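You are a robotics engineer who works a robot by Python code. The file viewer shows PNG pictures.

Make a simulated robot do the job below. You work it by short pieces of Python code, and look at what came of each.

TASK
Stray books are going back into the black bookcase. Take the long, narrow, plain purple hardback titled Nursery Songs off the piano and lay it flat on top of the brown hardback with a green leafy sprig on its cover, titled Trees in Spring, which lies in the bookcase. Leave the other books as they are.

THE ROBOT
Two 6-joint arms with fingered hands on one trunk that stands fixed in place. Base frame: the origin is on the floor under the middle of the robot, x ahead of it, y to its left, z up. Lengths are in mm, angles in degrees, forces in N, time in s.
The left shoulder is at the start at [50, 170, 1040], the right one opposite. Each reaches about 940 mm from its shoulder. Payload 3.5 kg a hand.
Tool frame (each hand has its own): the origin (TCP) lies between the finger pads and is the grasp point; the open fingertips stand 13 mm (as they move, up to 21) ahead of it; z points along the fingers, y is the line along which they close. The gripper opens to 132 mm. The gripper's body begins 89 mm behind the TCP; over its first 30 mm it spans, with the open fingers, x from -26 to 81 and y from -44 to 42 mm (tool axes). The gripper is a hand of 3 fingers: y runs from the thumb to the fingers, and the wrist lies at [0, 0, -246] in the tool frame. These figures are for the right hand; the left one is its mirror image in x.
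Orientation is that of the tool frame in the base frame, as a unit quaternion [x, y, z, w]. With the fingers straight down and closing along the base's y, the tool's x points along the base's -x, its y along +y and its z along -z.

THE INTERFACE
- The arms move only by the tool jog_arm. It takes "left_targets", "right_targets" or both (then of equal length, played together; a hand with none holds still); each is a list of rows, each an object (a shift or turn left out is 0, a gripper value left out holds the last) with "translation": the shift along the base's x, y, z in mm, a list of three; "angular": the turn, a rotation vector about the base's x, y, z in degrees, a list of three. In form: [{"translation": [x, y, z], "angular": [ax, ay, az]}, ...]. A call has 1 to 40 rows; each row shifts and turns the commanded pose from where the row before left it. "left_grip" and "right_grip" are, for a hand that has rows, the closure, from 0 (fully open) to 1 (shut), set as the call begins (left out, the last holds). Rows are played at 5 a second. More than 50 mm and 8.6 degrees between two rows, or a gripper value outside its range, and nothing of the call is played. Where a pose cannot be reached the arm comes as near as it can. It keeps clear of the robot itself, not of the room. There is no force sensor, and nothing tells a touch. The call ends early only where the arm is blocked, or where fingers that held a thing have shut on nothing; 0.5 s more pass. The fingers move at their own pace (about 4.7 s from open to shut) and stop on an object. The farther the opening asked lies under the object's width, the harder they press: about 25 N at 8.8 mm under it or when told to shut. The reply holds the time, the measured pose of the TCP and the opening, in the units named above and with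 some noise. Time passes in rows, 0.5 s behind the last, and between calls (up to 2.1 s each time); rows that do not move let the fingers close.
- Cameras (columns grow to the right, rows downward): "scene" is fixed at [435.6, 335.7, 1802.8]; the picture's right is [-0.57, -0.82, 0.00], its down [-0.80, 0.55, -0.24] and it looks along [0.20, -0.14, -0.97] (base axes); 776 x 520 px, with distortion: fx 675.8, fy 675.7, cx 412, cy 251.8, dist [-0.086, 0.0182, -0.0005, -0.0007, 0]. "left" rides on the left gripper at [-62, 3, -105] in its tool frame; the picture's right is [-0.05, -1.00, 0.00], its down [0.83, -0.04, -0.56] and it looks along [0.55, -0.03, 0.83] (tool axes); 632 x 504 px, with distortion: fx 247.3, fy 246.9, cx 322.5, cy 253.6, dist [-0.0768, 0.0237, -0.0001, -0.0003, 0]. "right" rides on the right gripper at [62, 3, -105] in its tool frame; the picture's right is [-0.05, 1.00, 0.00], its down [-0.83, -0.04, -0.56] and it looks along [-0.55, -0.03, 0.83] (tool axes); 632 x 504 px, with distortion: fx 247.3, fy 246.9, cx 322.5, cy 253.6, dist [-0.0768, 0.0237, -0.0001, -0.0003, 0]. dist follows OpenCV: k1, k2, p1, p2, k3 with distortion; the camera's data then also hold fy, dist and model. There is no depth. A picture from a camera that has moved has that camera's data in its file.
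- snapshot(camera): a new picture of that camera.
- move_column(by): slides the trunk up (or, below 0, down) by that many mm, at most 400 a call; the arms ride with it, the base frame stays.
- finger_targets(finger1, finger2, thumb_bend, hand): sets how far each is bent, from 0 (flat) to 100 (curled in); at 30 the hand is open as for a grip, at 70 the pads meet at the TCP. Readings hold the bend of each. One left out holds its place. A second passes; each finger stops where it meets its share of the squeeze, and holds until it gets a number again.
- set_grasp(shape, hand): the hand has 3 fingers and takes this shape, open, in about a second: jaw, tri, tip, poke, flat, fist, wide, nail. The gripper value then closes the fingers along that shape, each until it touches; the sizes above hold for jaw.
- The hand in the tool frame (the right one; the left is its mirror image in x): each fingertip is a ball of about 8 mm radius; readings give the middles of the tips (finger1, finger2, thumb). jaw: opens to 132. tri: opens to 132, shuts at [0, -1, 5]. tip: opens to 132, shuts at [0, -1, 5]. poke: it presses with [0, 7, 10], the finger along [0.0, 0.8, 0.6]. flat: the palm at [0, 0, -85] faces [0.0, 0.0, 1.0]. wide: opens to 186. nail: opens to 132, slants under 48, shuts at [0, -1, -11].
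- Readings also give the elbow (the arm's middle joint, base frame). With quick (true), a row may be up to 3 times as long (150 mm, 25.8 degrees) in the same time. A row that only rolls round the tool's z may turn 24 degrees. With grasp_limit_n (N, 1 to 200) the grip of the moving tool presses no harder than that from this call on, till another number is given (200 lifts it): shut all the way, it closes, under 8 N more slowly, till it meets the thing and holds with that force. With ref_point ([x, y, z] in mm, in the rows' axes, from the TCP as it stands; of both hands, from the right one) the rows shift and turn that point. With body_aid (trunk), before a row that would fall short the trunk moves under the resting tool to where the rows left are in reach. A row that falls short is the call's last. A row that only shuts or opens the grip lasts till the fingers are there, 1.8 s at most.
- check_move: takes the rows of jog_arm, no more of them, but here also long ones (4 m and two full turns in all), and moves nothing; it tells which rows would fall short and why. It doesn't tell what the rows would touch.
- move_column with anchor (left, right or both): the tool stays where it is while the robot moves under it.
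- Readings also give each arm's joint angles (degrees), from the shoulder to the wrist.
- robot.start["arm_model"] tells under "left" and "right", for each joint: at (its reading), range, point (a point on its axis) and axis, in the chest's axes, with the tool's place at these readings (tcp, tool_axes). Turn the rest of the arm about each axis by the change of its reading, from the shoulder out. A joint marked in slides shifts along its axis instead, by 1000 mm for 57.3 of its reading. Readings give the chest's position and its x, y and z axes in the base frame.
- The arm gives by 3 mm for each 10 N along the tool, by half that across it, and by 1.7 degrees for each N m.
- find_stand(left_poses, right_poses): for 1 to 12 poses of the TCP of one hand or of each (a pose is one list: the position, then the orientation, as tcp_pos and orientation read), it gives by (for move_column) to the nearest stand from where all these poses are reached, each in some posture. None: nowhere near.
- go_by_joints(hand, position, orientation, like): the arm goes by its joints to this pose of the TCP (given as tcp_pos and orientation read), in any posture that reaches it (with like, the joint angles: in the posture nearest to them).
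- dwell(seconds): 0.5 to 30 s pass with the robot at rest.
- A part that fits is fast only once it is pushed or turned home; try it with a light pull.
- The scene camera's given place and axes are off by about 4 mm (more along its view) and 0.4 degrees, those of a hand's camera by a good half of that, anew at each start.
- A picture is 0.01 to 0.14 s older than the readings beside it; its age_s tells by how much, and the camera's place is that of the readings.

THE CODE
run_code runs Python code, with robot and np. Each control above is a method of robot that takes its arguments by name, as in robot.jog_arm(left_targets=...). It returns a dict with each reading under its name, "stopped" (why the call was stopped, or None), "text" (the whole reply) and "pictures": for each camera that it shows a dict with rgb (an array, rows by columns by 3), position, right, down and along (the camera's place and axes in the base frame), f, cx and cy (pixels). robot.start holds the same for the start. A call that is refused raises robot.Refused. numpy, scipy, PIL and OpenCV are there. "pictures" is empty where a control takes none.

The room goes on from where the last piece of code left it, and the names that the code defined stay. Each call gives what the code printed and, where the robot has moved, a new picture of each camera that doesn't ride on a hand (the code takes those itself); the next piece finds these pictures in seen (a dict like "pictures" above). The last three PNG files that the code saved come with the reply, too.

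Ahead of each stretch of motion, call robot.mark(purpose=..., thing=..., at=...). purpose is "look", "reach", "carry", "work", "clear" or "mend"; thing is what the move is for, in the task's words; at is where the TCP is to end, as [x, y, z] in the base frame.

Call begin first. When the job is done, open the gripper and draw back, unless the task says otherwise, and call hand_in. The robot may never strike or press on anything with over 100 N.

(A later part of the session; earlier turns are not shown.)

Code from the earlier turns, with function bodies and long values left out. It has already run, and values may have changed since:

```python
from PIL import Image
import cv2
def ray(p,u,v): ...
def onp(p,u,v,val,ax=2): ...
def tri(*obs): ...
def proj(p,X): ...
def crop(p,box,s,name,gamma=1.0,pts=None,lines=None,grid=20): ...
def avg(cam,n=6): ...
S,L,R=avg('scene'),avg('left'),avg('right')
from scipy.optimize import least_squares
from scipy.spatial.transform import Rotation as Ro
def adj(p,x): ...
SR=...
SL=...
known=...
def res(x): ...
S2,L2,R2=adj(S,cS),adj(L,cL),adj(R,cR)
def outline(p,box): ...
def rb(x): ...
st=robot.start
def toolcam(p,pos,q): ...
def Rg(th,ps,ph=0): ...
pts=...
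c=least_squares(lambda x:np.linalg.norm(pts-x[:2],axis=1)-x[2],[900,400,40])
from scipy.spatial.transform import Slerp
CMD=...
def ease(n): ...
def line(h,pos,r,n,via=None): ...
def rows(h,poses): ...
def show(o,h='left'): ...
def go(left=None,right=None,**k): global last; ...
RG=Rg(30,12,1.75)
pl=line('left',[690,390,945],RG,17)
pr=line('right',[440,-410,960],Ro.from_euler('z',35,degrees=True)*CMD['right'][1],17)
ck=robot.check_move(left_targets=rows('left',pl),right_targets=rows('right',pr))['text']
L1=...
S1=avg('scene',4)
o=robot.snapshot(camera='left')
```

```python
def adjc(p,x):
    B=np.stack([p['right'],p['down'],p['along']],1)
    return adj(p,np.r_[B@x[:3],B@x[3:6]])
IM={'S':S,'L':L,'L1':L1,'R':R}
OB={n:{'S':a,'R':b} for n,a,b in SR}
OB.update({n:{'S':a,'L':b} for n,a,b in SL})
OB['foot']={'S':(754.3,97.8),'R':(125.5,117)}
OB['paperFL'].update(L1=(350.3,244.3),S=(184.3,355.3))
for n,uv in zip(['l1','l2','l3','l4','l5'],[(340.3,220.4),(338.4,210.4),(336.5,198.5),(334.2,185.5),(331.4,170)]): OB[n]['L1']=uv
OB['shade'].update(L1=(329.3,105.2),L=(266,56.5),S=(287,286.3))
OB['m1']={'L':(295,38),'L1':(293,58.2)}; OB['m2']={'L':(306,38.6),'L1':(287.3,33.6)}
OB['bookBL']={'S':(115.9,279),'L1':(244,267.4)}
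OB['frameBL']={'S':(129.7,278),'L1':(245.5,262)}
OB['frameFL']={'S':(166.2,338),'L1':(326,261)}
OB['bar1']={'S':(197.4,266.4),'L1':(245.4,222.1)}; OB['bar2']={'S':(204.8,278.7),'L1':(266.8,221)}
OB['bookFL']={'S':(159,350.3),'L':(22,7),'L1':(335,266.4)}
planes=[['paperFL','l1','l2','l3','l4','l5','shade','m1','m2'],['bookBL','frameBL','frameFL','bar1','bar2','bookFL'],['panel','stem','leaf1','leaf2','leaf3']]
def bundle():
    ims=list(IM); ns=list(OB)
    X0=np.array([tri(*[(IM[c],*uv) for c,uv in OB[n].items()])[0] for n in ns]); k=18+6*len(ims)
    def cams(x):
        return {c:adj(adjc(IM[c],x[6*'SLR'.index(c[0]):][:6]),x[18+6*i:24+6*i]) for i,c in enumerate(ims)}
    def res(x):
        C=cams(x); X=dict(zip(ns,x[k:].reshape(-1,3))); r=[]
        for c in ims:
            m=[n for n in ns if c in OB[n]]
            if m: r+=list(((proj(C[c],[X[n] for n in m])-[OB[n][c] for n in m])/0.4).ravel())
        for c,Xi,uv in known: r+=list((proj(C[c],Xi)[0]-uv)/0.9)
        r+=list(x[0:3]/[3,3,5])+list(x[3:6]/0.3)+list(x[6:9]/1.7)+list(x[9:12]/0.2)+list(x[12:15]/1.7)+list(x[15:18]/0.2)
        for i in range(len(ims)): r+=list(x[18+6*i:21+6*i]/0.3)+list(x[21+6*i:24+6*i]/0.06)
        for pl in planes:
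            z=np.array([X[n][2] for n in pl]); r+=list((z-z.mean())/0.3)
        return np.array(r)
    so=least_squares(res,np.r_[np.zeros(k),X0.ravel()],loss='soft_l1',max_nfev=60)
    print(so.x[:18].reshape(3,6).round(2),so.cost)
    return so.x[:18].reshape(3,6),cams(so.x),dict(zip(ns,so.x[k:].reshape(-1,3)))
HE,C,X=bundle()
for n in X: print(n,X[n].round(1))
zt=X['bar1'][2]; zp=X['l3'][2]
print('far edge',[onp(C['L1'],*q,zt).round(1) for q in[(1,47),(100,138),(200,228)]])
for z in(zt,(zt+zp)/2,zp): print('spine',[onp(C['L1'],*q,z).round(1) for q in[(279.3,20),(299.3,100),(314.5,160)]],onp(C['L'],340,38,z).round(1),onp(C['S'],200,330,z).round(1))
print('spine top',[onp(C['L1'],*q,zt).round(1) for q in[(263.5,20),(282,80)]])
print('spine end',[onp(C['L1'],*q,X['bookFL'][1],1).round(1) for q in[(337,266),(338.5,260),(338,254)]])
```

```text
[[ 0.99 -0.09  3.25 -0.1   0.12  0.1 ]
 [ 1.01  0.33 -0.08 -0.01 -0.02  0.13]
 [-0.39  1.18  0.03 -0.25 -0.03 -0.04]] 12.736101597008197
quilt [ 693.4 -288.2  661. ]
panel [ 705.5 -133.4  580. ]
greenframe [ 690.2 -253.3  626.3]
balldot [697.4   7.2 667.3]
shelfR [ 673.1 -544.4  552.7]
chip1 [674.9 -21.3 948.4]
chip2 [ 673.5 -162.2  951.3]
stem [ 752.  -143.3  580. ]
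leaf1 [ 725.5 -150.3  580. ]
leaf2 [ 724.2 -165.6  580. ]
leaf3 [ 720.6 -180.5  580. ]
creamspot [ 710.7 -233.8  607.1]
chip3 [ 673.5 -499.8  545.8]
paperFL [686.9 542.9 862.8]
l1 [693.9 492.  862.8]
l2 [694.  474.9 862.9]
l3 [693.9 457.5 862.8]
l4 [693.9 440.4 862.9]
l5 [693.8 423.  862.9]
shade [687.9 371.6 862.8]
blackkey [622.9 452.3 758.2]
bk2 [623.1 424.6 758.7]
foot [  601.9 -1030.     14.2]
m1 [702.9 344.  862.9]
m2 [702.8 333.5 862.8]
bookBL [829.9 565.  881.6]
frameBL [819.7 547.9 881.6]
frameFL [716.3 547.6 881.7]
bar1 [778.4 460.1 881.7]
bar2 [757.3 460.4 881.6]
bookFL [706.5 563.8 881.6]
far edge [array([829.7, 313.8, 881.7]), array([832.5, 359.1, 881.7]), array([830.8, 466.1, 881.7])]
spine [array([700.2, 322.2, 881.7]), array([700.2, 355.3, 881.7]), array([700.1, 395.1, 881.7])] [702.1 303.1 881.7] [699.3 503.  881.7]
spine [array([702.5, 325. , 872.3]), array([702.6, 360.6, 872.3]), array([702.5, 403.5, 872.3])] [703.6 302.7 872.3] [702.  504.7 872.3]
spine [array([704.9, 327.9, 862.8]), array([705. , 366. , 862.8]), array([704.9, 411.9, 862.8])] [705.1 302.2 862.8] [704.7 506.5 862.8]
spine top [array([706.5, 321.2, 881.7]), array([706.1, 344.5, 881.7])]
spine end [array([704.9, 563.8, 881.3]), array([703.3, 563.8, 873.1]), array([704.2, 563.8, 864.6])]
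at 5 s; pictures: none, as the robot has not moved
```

```python
print('right end',onp(C['S'],304,157.3,zt).round(1),onp(C['L'],402,36,zt).round(1))
Lt=toolcam(C['L1'],last['left_tcp_pos'],last['left_orientation']); print(Lt['position'], proj(Lt,last['left_fingertips']).round(1))
for w in(8,9,10):
  print(w,'thumb',onp(Lt,505,297,-w,0).round(1),onp(Lt,499.5,250,-w,0).round(1),'finger',onp(Lt,104.5,255.5,-12-w,0).round(1),onp(Lt,130.5,211.5,-12-w,0).round(1))
for z in(885,895,905):
    pts=np.array([onp(C['S'],*q,z)[:2] for q in[(175,175),(181,187),(195,193.5),(212,190),(223,176),(223,160),(212,147)]])
    print(z,least_squares(lambda x:np.linalg.norm(pts-x[:2],axis=1)-x[2],[900,400,40]).x.round(1))
zf=lambda y:np.interp(y,[60,74.3,80,100],[10.5,5,1.6,-11]); zth=lambda y:np.interp(y,[60,75,81.4,102.2],[9.8,4,0.6,-15.3])
SH=np.array([48.3,170.5,1040.8])
def solve(th,ps,ph,splay=12,zthumb=872):
    r=Rg(th,ps,ph); a=np.radians(splay); ax=r.apply([0,np.sin(a),np.cos(a)]); ln=np.arctan2(ax[0],-ax[2])
    def f(x):
        p=x[:3]; t1=p+r.apply([-12,x[3],zf(x[3])]); t2=p+r.apply([12,x[4],zf(x[4])]); tt=p+r.apply([0,-x[5],zth(x[5])])
        d=lambda t:(t[0]-830)*np.cos(ln)+(t[2]-881.7)*np.sin(ln)-8
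        f.t=(t1,t2,tt)
        return [d(t1),d(t2),tt[0]-695,tt[2]-zthumb,((t1[1]+t2[1])/2-3+tt[1])/2-404,(x[3]+x[4])/2-x[5]+1]
    s=least_squares(f,[766,406,875,75,72,75]); f(s.x); w=s.x[:3]+r.apply([0,0,-246])
    print(th,ps,ph,'tcp',s.x.round(1),'tips',np.round(f.t,1).tolist(),'lean',np.degrees(ln).round(1),'dist',np.linalg.norm(w-SH).round(1))
    return s.x
for c in[(30,12,1.75),(30,14,2),(32,12,2),(33,12,1.75),(33,13,1.75),(35,11,1.5),(35,12,1.5)]: solve(*c)
crop(L1,(60,170,220,300),6,'a.png',0.7,pts=proj(Lt,last['left_fingertips']))
crop(L1,(420,200,580,330),6,'b.png',0.7,pts=proj(Lt,last['left_fingertips']))
```

```text
right end [829.3 248.6 881.7] [706.8 249.5 881.7]
[ -60.46929229    3.01790974 -104.71099549] [[155.1 207.7]
 [170.4 249.9]
 [480.9 244.4]]
8 thumb [ -8.  -59.9 -47.2] [ -8.  -76.8 -17.1] finger [-20.   63.1 -49.4] [-20.   74.9 -20.1]
9 thumb [ -9.  -58.7 -48.3] [ -9.  -75.3 -18.8] finger [-21.   61.6 -50.8] [-21.   73.1 -22.2]
10 thumb [-10.  -57.5 -49.4] [-10.  -73.7 -20.4] finger [-22.   60.1 -52.1] [-22.   71.3 -24.3]
885 [900.2 383.3  37.1]
895 [895.1 382.8  36.7]
905 [890.1 382.2  36.3]
30 12 1.75 tcp [767.9 403.3 877.7  78.   70.1  75. ] tips [[842.5, 378.2, 871.7], [839.2, 402.1, 880.1], [695.0, 420.8, 872.0]] lean 21.5 dist 698.8
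30 14 2 tcp [767.8 403.5 877.8  79.   70.2  75.6] tips [[842.4, 375.3, 872.7], [839.1, 399.8, 880.6], [695.0, 423.5, 872.0]] lean 22.6 dist 694.0
32 12 2 tcp [767.8 403.2 878.   78.1  69.9  75. ] tips [[842.6, 378.3, 872.1], [838.9, 402.1, 881.1], [695.0, 420.8, 872.0]] lean 22.4 dist 695.0
33 12 1.75 tcp [767.9 403.1 877.6  78.4  69.9  75.1] tips [[843.0, 378.3, 871.3], [839.1, 402.0, 880.6], [695.0, 420.8, 872.0]] lean 22.6 dist 694.6
33 13 1.75 tcp [767.9 403.2 877.4  78.9  70.   75.5] tips [[843.1, 376.8, 871.4], [839.2, 400.8, 880.5], [695.0, 422.2, 872.0]] lean 23.1 dist 692.5
35 11 1.5 tcp [768.1 403.  877.2  78.2  69.8  75. ] tips [[843.5, 379.9, 870.2], [839.2, 403.1, 880.4], [695.0, 419.5, 872.0]] lean 22.6 dist 695.2
35 12 1.5 tcp [768.1 403.1 877.1  78.7  69.9  75.3] tips [[843.6, 378.4, 870.4], [839.3, 401.9, 880.3], [695.0, 420.9, 872.0]] lean 23.2 dist 693.0
at 5 s; pictures: a.png, b.png
```

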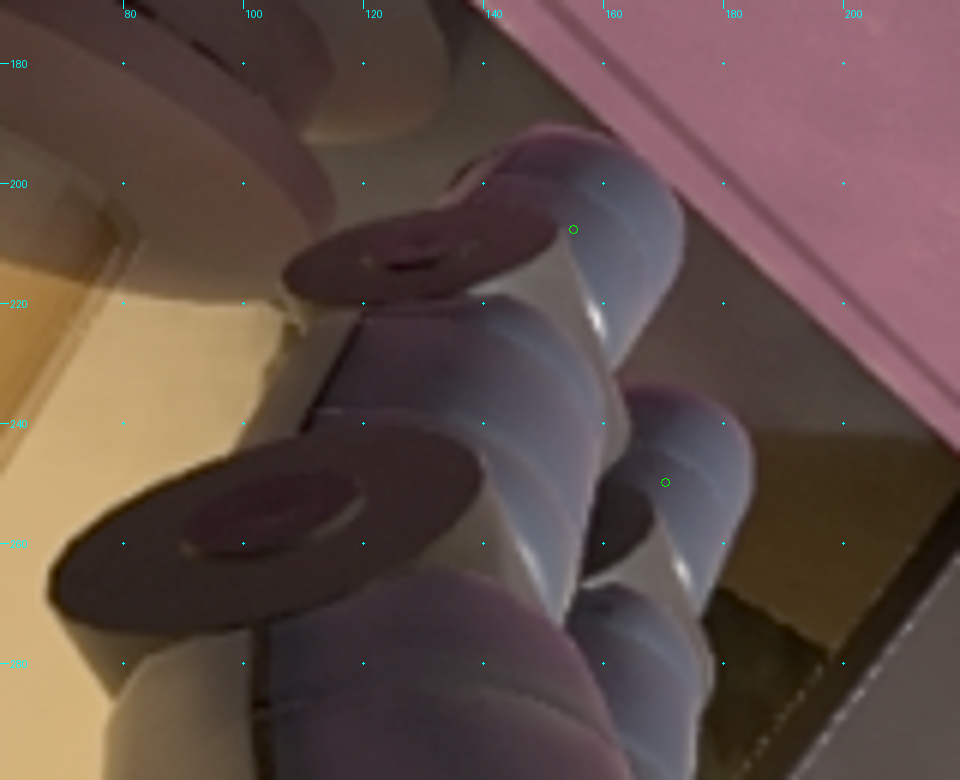

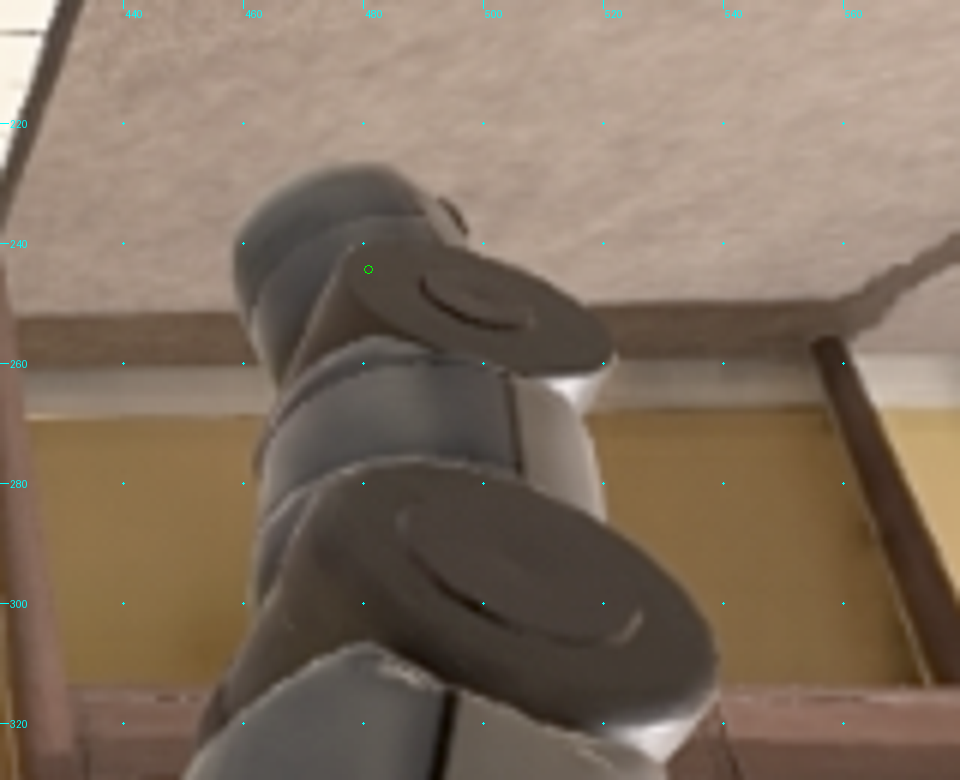

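```python
RG=Rg(32,12,1.7)
pl=line('left',[766,404,898],RG,8,via=[758,402,930])
ck=robot.check_move(left_targets=rows('left',pl))['text']; print(ck)
if 'short' not in ck:
    o=go(pl)
    L2=avg('left',4); S2=avg('scene',3)
    cl=adjc(L2,HE[1])
    def box(x0,x1,y0,y1,z): 
        c=np.array([[x0,y0,z],[x1,y0,z],[x1,y1,z],[x0,y1,z],[x0,y0,z]],float)
        return np.concatenate([np.linspace(c[i],c[i+1],30) for i in range(4)])
    crop(L2,(0,0,632,504),2,'a.png',0.7,grid=40,lines=[proj(cl,box(706.3,830,310,564.5,881.7))])
    crop(S2,(130,100,360,360),4,'b.png',0.7)
```

```text
every row is in reach
left fingertips at the last pose, as now bent (base frame): [[842.0, 378.0, 893.0], [846.0, 398.0, 906.0], [685.0, 421.0, 896.0]]
stopped None t 7.3 pos [764.9, 403.2, 896.7] err [-1.1 -0.8 -1.3] [-0.18  0.29  0.18]
 width 139.7 bend [25.0, 24.0, 26.0] tips [[-12.0, 80.2, 1.6], [11.8, 79.6, 1.6], [-0.1, -81.4, 0.8]] 
 world [[841.7, 377.6, 891.1], [844.9, 397.6, 903.6], [685.3, 420.2, 893.9]] 
 joints [9.0, 95.6, 0.0, 15.7, -29.2, -82.9, -20.0] chest [-1.4, 0.6, 1040.1]
at 7 s; pictures: scene, a.png, b.png
```

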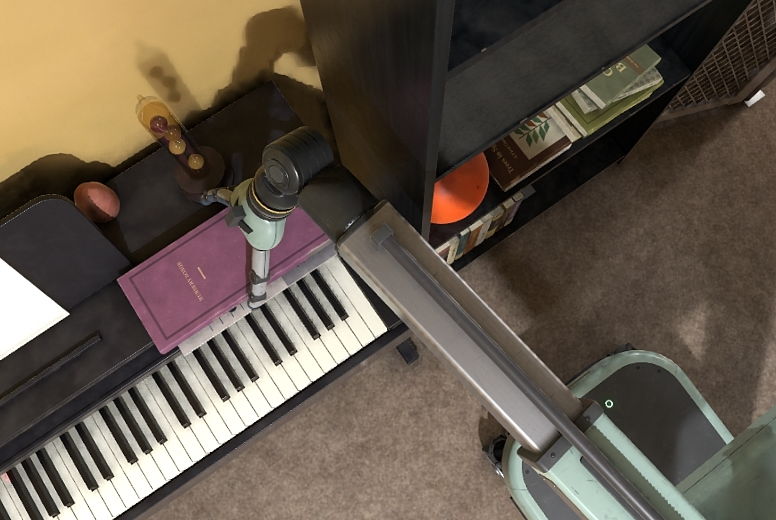

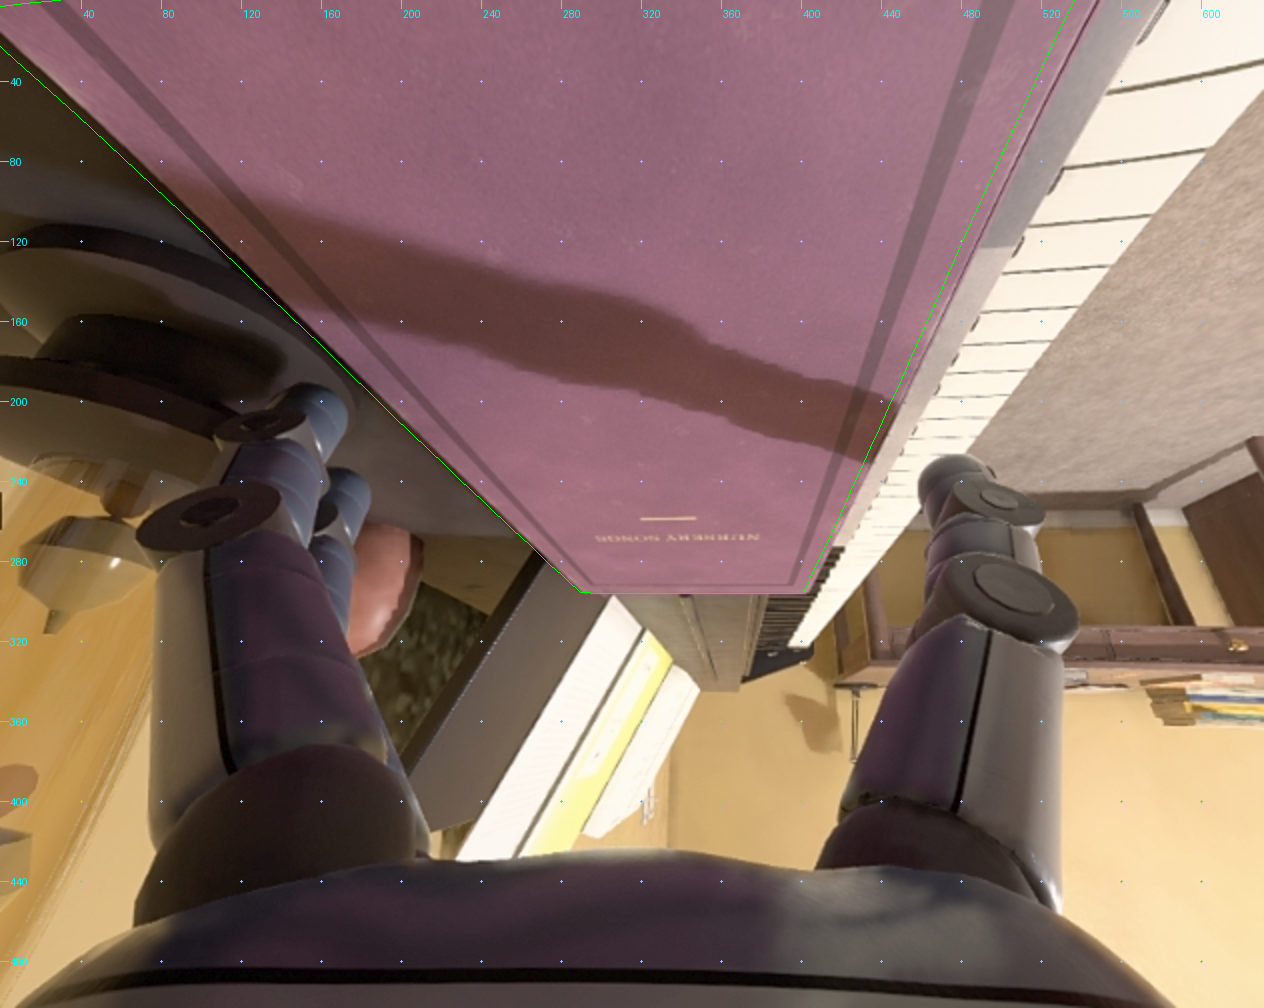

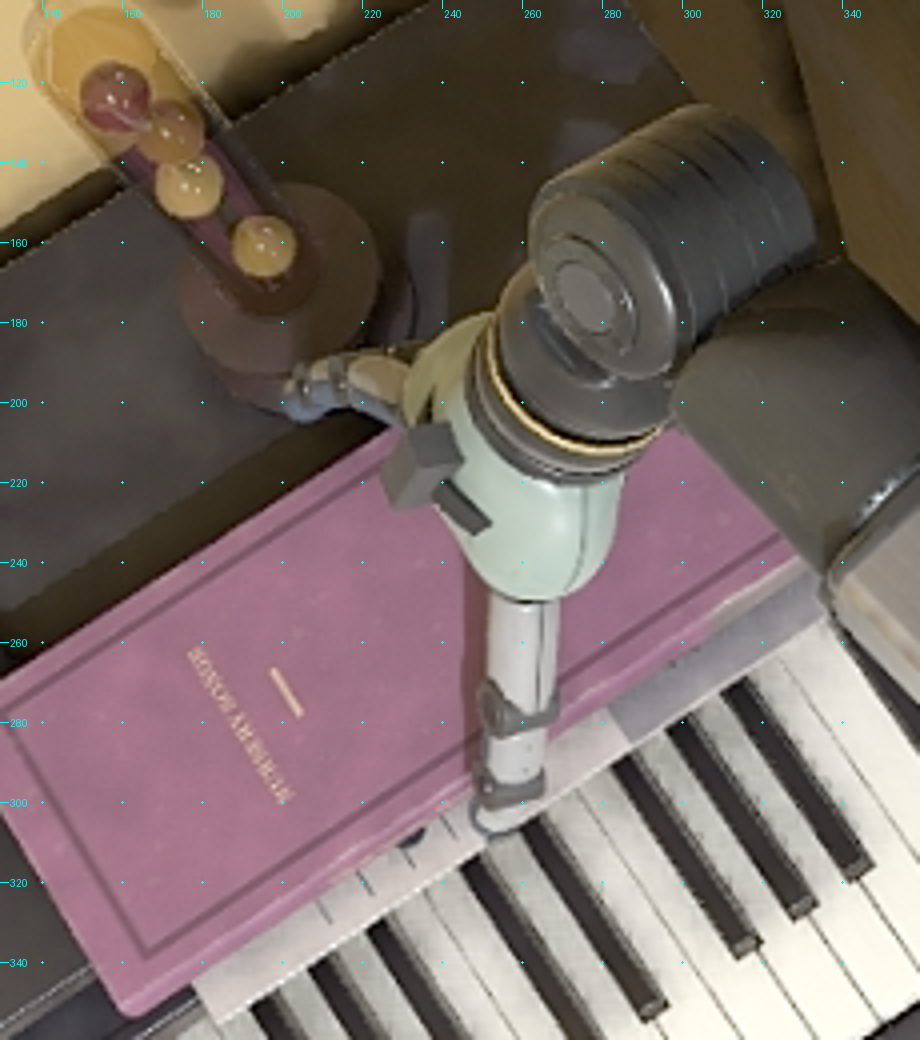

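```python
g=L2['rgb'].astype(float).mean(2)
def darkline(g,v,u0,u1):
    row=g[v-1:v+2,u0:u1].mean(0); w=np.clip(np.median(row)-row-3,0,None); return u0+(w*np.arange(len(w))).sum()/w.sum()
pl_=proj(cl,[[819.7,y,881.5] for y in(330,345,420,470)]); pr_=proj(cl,[[716.3,y,881.5] for y in(325,345,370,470)])
A=[(darkline(g,int(v),int(u)-13,int(u)+15),int(v)) for u,v in pl_[:2]]
B=[(darkline(g,int(v),int(u)-18,int(u)+16),int(v)) for u,v in pr_[:3]]
for z in(880,881,882): print(z,[onp(cl,*q,z).round(1)[:2].tolist() for q in A+B])
print(tri((cl,319.3,258.7),(C['S'],*OB['bar1']['S']),(C['L1'],*OB['bar1']['L1'])),tri((cl,347.3,258.4),(C['S'],*OB['bar2']['S']),(C['L1'],*OB['bar2']['L1'])))
print('shade',proj(cl,X['shade']))
r=Ro.from_quat(last['left_orientation']); p=np.array(last['left_tcp_pos'])
print(proj(C['S'],p+r.apply([[62,3,-105],[-62,3,-105],[0,0,-246]])), proj(C['S'],p+r.apply(last['left_fingertips'])))
crop(L2,(440,80,560,180),8,'a.png',0.8,grid=10,pts=proj(cl,X['shade']))
```

```text
880 [[820.5, 330.6], [820.0, 345.8], [713.7, 325.8], [713.3, 346.1], [713.3, 371.5]]
881 [[819.5, 330.1], [818.9, 345.1], [714.2, 325.4], [713.7, 345.4], [713.7, 370.5]]
882 [[818.4, 329.6], [817.9, 344.5], [714.6, 325.0], [714.1, 344.8], [714.2, 369.5]]
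(array([777.8, 459.8, 881.9]), [1.0, 0.6, 0.5]) (array([756.9, 460.2, 881.7]), [0.6, 0.3, 0.4])
shade [[500.09922106 124.94092468]]
[[210.48984131 223.35649395]
 [299.44004672 205.91838873]
 [297.87233268 161.28092192]] [[222.36827097 197.12250187]
 [206.71421865 200.27453478]
 [254.07778725 302.71619867]]
at 7 s; pictures: a.png
```

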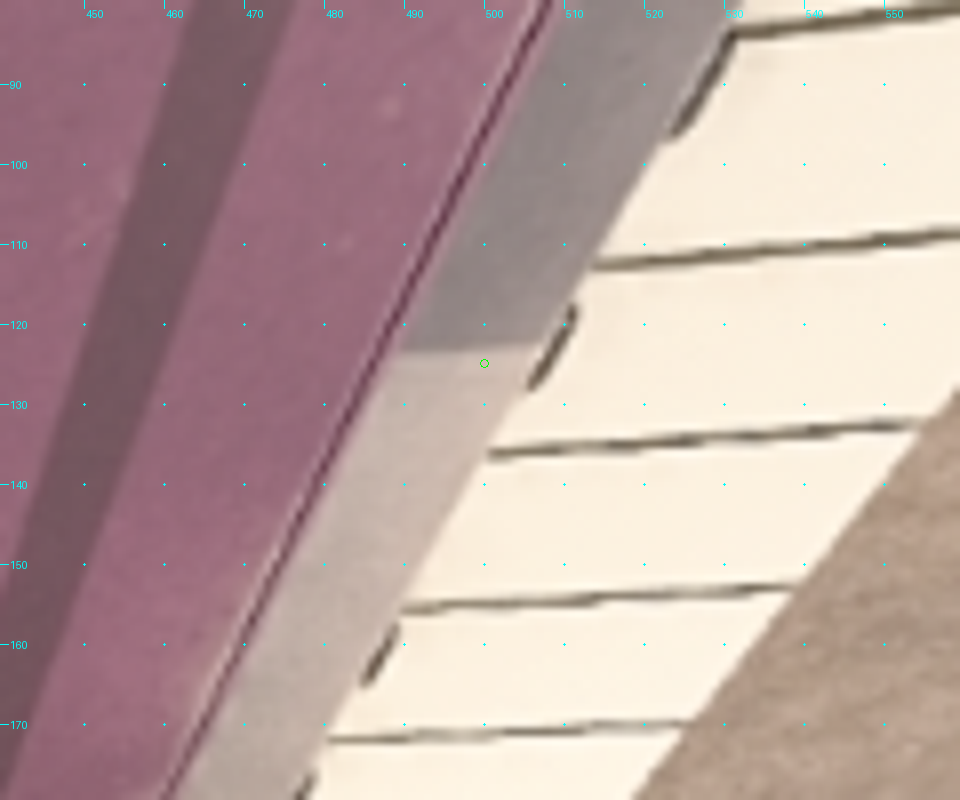

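```python
p=CMD['left'][0]
o=go([(p+[1,0.3,-6],RG),(p+[1.5,0.6,-14],RG),(p+[1.5,0.8,-19],RG)])
L3=avg('left',3); cl=adjc(L3,HE[1])
crop(L3,(0,0,632,504),2,'a.png',0.7,grid=40,lines=[proj(cl,box(704.3,828,320,564.5,882))])
```

```text
stopped None t 8.4 pos [766.7, 405.0, 881.4] err [-0.8  0.2  2.4] [-0.35 -0.6   0.09]
 width 140.1 bend [24.0, 24.0, 26.0] tips [[-11.6, 80.6, 1.4], [11.8, 79.6, 1.6], [-0.1, -81.4, 0.8]] 
 world [[843.9, 379.4, 877.4], [846.6, 399.3, 889.5], [687.2, 422.1, 877.3]] 
 joints [9.1, 94.2, 0.0, 15.6, -29.2, -80.9, -18.9] chest [-0.1, -0.3, 1039.9]
at 8 s; pictures: scene, a.png
```

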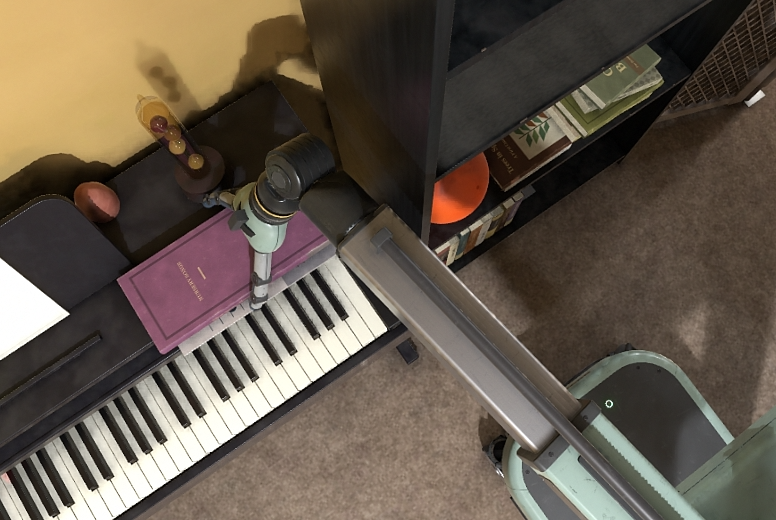

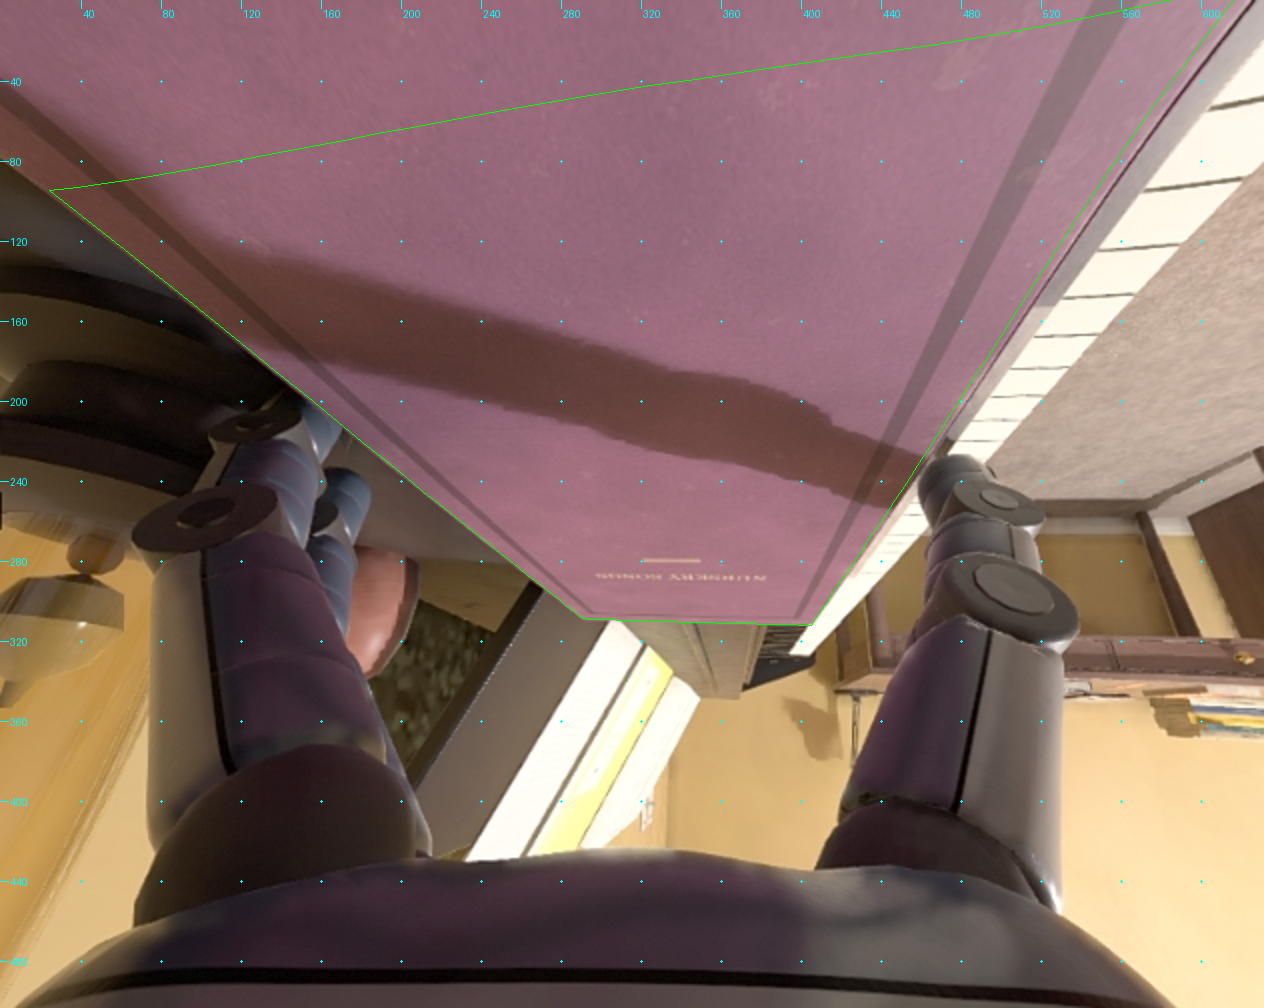

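```python
S3=avg('scene',4)
crop(L3,(0,110,220,300),6,'a.png',0.4,grid=10)
crop(L2,(0,90,220,280),6,'b.png',0.4,grid=10)
a=np.hstack([S['rgb'][85:225,125:250],S2['rgb'][85:225,125:250],S3['rgb'][85:225,125:250]])
Image.fromarray((255*(a/255.)**0.55).astype(np.uint8)).resize((375*4,140*4),Image.BICUBIC).save('c.png')
def shift(a,b,box):
    f=lambda p:p['rgb'][box[1]:box[3],box[0]:box[2]].astype(np.float32).mean(2)
    A,B=f(a),f(b); return np.round(cv2.phaseCorrelate(A,B,cv2.createHanningWindow(A.shape[::-1],cv2.CV_32F))[0],2)
print('ornament',shift(S2,S3,(130,90,200,160)),'book',shift(S2,S3,(110,250,220,360)))
```

```text
ornament [ 0.02 -0.19] book [ 0.02 -0.03]
at 8 s; pictures: a.png, b.png, c.png
```

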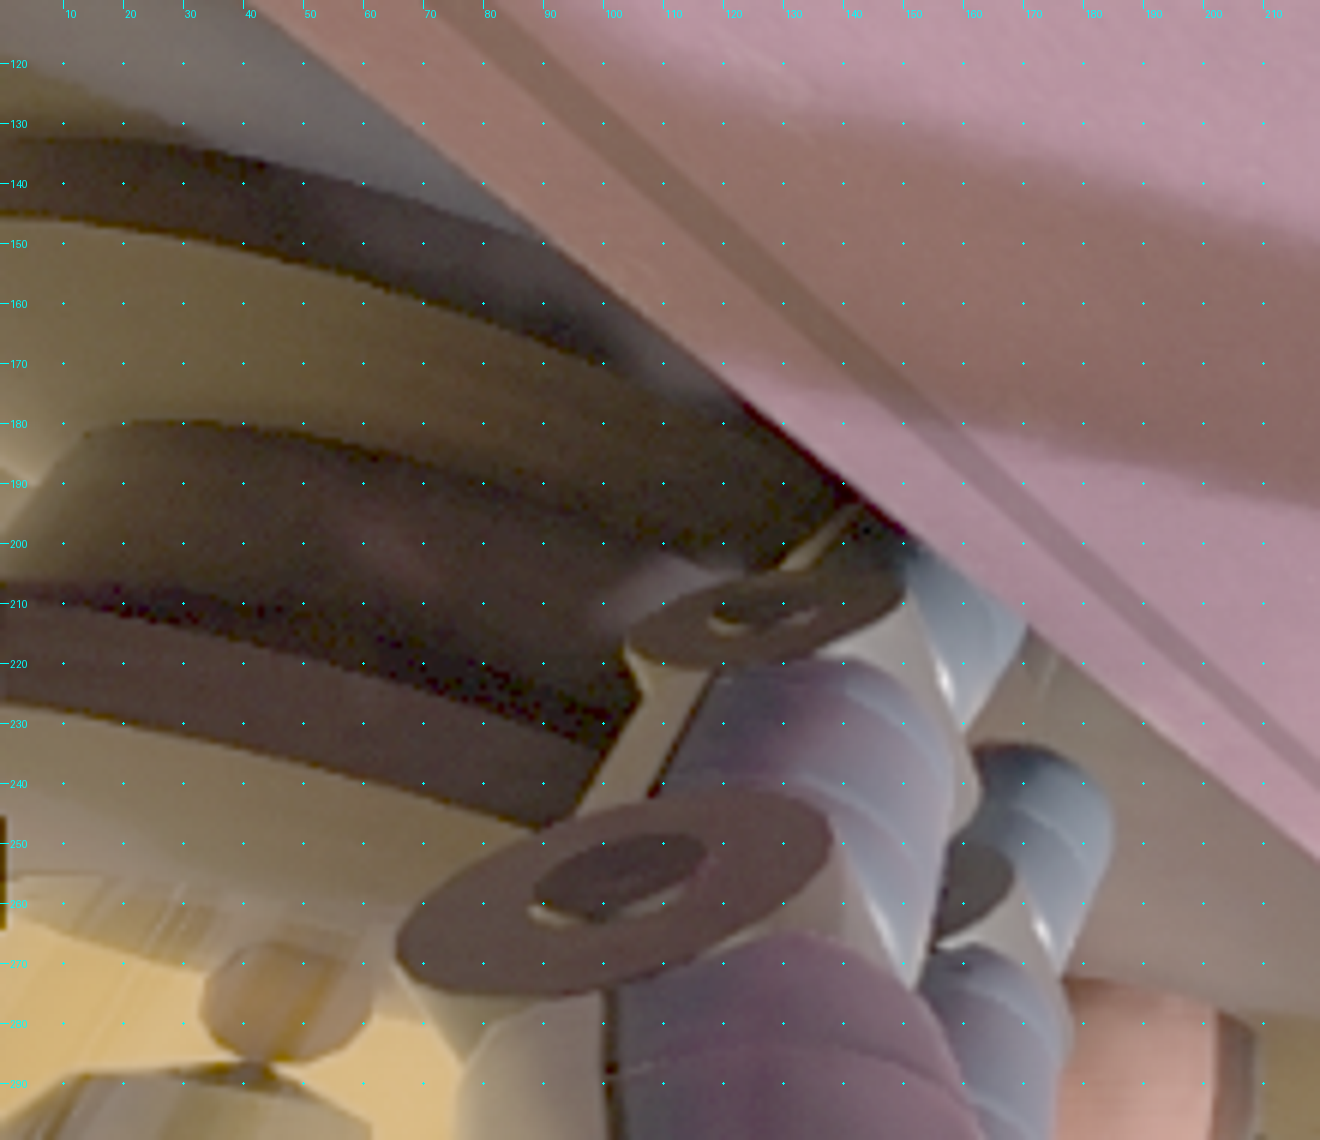

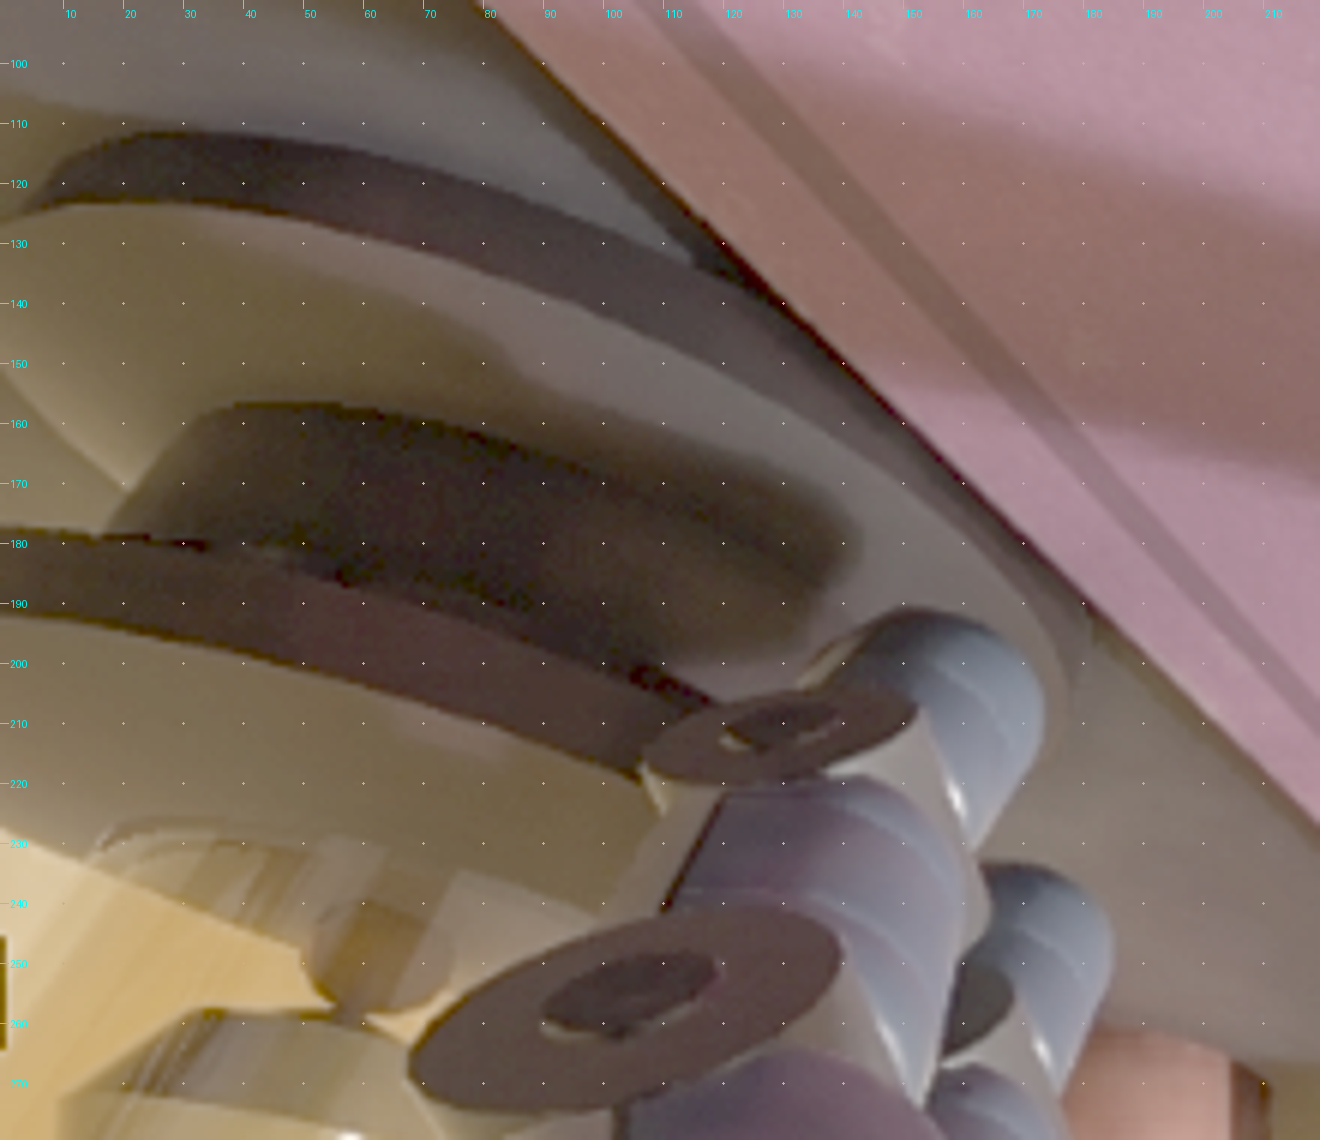

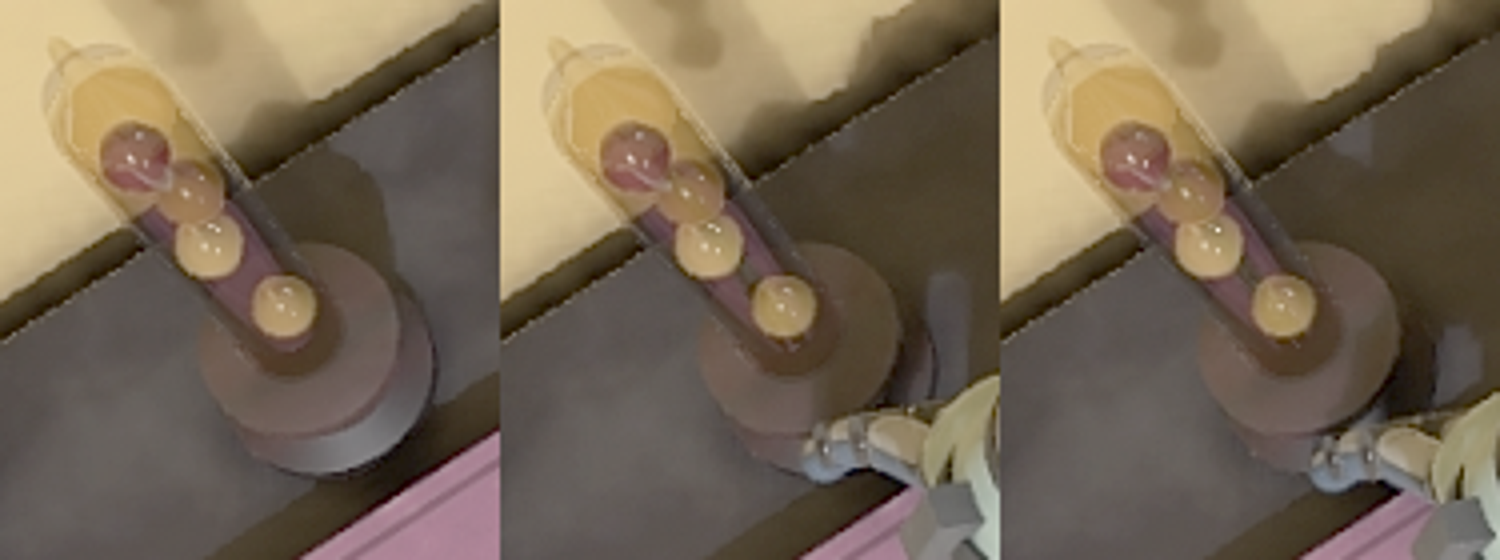

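```python
c2,c3,c1,cs=adjc(L2,HE[1]),adjc(L3,HE[1]),C['L1'],C['S']
bot=[(c2,q) for q in[(12,115),(30,111.3),(60,114.5),(90,123.5),(114,133.5)]]+[(c3,q) for q in[(1,132.5),(30,133.5),(60,140),(88,150)]]+[(c1,q) for q in[(30,103)]]
top=[(c2,q) for q in[(3,124.5),(20,122.7),(50,126),(80,134.5),(110,147.5),(140,164.5),(160,179.5),(175,196)]]+[(c3,q) for q in[(1,145),(40,151),(70,159.5),(98,170)]]+[(cs,q) for q in[(195,200.5),(205,202.3),(215,200.5),(224,194.7),(231,184)]]+[(c1,q) for q in[(30,111),(134,180)]]
upt=[(c2,q) for q in[(1,191.5),(40,197.5),(80,209.5),(104,218.7)]]+[(c3,q) for q in[(1,226),(40,233.5),(86,247)]]+[(cs,q) for q in[(175,175),(181,187),(195,193),(212,189),(223,176),(223,160),(212,147)]]
def rr(x):
    return [np.linalg.norm(onp(c,*q,z)[:2]-x[:2])-r for pts,z,r in((bot,x[3],x[2]),(top,x[4],x[2]),(upt,x[6],x[5])) for c,q in pts]
s=least_squares(rr,[895,383,41,858,864,36,895]); print(s.x.round(1),np.round(s.fun,1))
print([onp(c3,*q,882).round(1) for q in[(44,110),(90,150),(150,198),(210,244)]])
print(L3['position'],L3['along'])
```

```text
[893.1 381.9  39.9 858.5 866.5  36.7 900.4] [ 0.2  0.3  0.6  0.6  0.8  0.5  0.  -0.3 -1.1 -1.1  0.5  0.5  0.8  0.8
  0.2  0.1  0.5  1.4  0.4 -0.3 -0.7 -0.9 -0.7 -0.7 -0.3 -0.6 -1.1 -0.7
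  0.3  0.7  2.1  1.8  1.8 -1.2 -1.1 -2.1 -0.3  0.4  0.1 -0.  -0.5 -1.5
 -0.1]
[array([828. , 323.7, 882. ]), array([829.5, 336.8, 882. ]), array([829.5, 361.8, 882. ]), array([827.8, 403. , 882. ])]
[745.1 296.2 937.5] [ 0.1748  0.8933 -0.414 ]
at 8 s; pictures: none, as the robot has not moved
```

```python
def solve(th,ps,ph,splay=14,zthumb=872.3,yc=406.5):
    r=Rg(th,ps,ph); a=np.radians(splay); ax=r.apply([0,np.sin(a),np.cos(a)]); ln=np.arctan2(ax[0],-ax[2])
    d=lambda t:(t[0]-829.3)*np.cos(ln)+(t[2]-882)*np.sin(ln)-8
    def f(x):
        p=x[:3]; t1=p+r.apply([-12,x[3],zf(x[3])]); t2=p+r.apply([12,x[4],zf(x[4])]); tt=p+r.apply([0,-x[5],zth(x[5])])
        f.t=(t1,t2,tt)
        return [d(t1),d(t2),tt[0]-693.5,tt[2]-zthumb,((t1[1]+t2[1])/2-3+tt[1])/2-yc,x[3]-77.7]
    s=least_squares(f,[766,406,875,75,72,75]); f(s.x); w=s.x[:3]+r.apply([0,0,-246]); nail=s.x[:3]+r.apply([-18,90,7.3])
    print(th,ps,ph,'tcp',s.x.round(1),'tips',np.round(f.t,1).tolist(),'lean',np.degrees(ln).round(1),'dist',np.linalg.norm(w-SH).round(1),'nail',(np.linalg.norm(nail[:2]-[893.1,381.9])-39.9).round(1),nail[2].round(1))
    return s.x
r=Ro.from_quat(last['left_orientation']); p=np.array(last['left_tcp_pos']); nail=p+r.apply([-17.6,90.4,7.1])
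print('now',np.linalg.norm(p+r.apply([0,0,-246])-SH),np.linalg.norm(nail[:2]-[893.1,381.9])-39.9,nail)
for c in[(32,12,1.7),(26,15.5,1.5),(26,16,1.7),(25,17,1.7),(24,17,2),(24,18,1.7),(23,18,2),(22,19,2),(20,19,2.7)]: solve(*c)
```

```text
now 693.7399907463508 0.36606993936368326 [853.38478732 375.26235958 869.83494967]
32 12 1.7 tcp [768.9 405.6 876.9  77.7  69.   77.5] tips [[843.3, 381.0, 870.3], [839.3, 404.9, 879.3], [693.5, 423.1, 872.3]] lean 24.3 dist 697.4 nail -1.3 863.8
26 15.5 1.5 tcp [770.8 405.7 875.4  77.7  68.5  80.4] tips [[843.3, 375.8, 869.5], [840.6, 400.9, 876.0], [693.5, 427.7, 872.3]] lean 23.1 dist 703.0 nail 0.9 863.3
26 16 1.7 tcp [771.  405.7 875.5  77.7  68.3  80.8] tips [[843.3, 375.1, 869.9], [840.5, 400.3, 876.2], [693.5, 428.3, 872.3]] lean 23.4 dist 701.7 nail 1.2 863.8
25 17 1.7 tcp [771.7 405.6 874.9  77.7  68.   81.9] tips [[843.4, 373.6, 869.5], [840.9, 399.1, 875.3], [693.5, 429.6, 872.3]] lean 23.3 dist 702.7 nail 1.8 863.4
24 17 2 tcp [771.1 405.7 875.7  77.7  68.2  81.3] tips [[842.8, 373.6, 870.8], [840.5, 399.1, 876.3], [693.5, 429.7, 872.3]] lean 23.2 dist 703.1 nail 2.5 864.9
24 18 1.7 tcp [772.6 405.5 874.1  77.7  67.7  83.1] tips [[843.6, 372.2, 868.9], [841.4, 397.9, 874.2], [693.5, 430.9, 872.3]] lean 23.2 dist 703.9 nail 2.4 862.8
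23 18 2 tcp [772.  405.6 875.   77.7  67.9  82.5] tips [[843.0, 372.1, 870.2], [840.9, 397.9, 875.2], [693.5, 431.0, 872.3]] lean 23.1 dist 704.4 nail 3.1 864.3
22 19 2 tcp [772.8 405.5 874.1  77.7  67.6  83.8] tips [[843.2, 370.7, 869.6], [841.4, 396.7, 873.9], [693.5, 432.3, 872.3]] lean 22.9 dist 706.0 nail 3.8 863.7
20 19 2.7 tcp [771.5 405.7 875.9  77.7  68.   82.6] tips [[841.9, 370.6, 872.7], [840.4, 396.6, 876.3], [693.5, 432.4, 872.3]] lean 22.8 dist 706.9 nail 5.1 867.2
at 8 s; pictures: none, as the robot has not moved
```

```python
for c in[(28,14,2.8),(27,15,3),(26,15,3.2),(26,16,3.2),(25,16,3.5),(25,17,3.6),(24,17,3.8),(27,16,3.2)]: solve(*c,yc=405)
```

```text
28 14 2.8 tcp [768.3 404.3 878.4  77.7  68.9  77.6] tips [[841.8, 376.5, 873.9], [838.5, 401.1, 881.2], [693.5, 424.2, 872.3]] lean 24.5 dist 695.1 nail 1.6 867.9
27 15 3 tcp [768.7 404.3 878.4  77.7  68.6  78.3] tips [[841.6, 375.1, 874.4], [838.5, 400.0, 881.0], [693.5, 425.5, 872.3]] lean 24.7 dist 694.8 nail 2.4 868.4
26 15 3.2 tcp [768.2 404.4 878.8  77.7  68.8  77.9] tips [[841.2, 375.0, 875.3], [838.3, 400.0, 881.6], [693.5, 425.5, 872.3]] lean 24.5 dist 695.5 nail 2.9 869.4
26 16 3.2 tcp [769.1 404.3 878.4  77.7  68.4  79.1] tips [[841.4, 373.6, 874.8], [838.6, 398.8, 880.9], [693.5, 426.8, 872.3]] lean 24.8 dist 694.6 nail 3.3 869.0
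25 16 3.5 tcp [768.5 404.3 879.   77.7  68.6  78.6] tips [[840.9, 373.6, 876.0], [838.2, 398.8, 881.7], [693.5, 426.8, 872.3]] lean 24.7 dist 695.0 nail 3.9 870.3
25 17 3.6 tcp [769.2 404.2 878.7  77.7  68.1  79.6] tips [[841.0, 372.2, 875.8], [838.4, 397.7, 881.4], [693.5, 428.1, 872.3]] lean 25.1 dist 693.8 nail 4.4 870.2
24 17 3.8 tcp [768.8 404.3 879.1  77.7  68.3  79.2] tips [[840.6, 372.2, 876.7], [838.2, 397.7, 881.9], [693.5, 428.1, 872.3]] lean 24.9 dist 694.7 nail 4.9 871.2
27 16 3.2 tcp [769.2 404.2 878.3  77.7  68.2  79.2] tips [[841.7, 373.7, 874.5], [838.6, 398.9, 881.0], [693.5, 426.7, 872.3]] lean 25.2 dist 693.0 nail 3.0 868.7
at 8 s; pictures: none, as the robot has not moved
```

```python
robot.mark(purpose='reach',thing='purple hardback Nursery Songs',at=[769,404,878])
RG=Rg(27,15,2.7)
pl=[(np.array([768,404.6,883.]),Rg(30,13.2,2.2)),(np.array([769.2,404.6,882.]),RG),(np.array([769.7,404.6,880.]),RG),(np.array([769.8,404.6,878.7]),RG)]
ck=robot.check_move(left_targets=rows('left',pl))['text']; print(ck)
if 'short' not in ck:
    o=go(pl)
    L4=avg('left',3); cl=adjc(L4,HE[1])
    crop(L4,(0,0,632,504),2,'a.png',0.6,grid=40,lines=[proj(cl,box(704.3,829,320,564.5,882))])
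```

```text
every row is in reach
left fingertips at the last pose, as now bent (base frame): [[845.0, 374.0, 876.0], [849.0, 395.0, 887.0], [690.0, 426.0, 875.0]]
stopped None t 9.4 pos [770.1, 404.4, 879.4] err [ 0.3 -0.2  0.7] [ 0.07 -0.07 -0.03]
 width 140.0 bend [24.0, 24.0, 26.0] tips [[-11.6, 80.4, 2.7], [11.8, 79.6, 1.6], [-0.1, -81.4, 0.8]] 
 world [[845.7, 374.7, 875.6], [849.6, 394.7, 887.2], [691.7, 425.7, 874.7]] 
 joints [10.7, 94.9, 0.0, 15.8, -23.4, -80.9, -24.1] chest [0.9, 0.3, 1039.2]
at 9 s; pictures: scene, a.png
```

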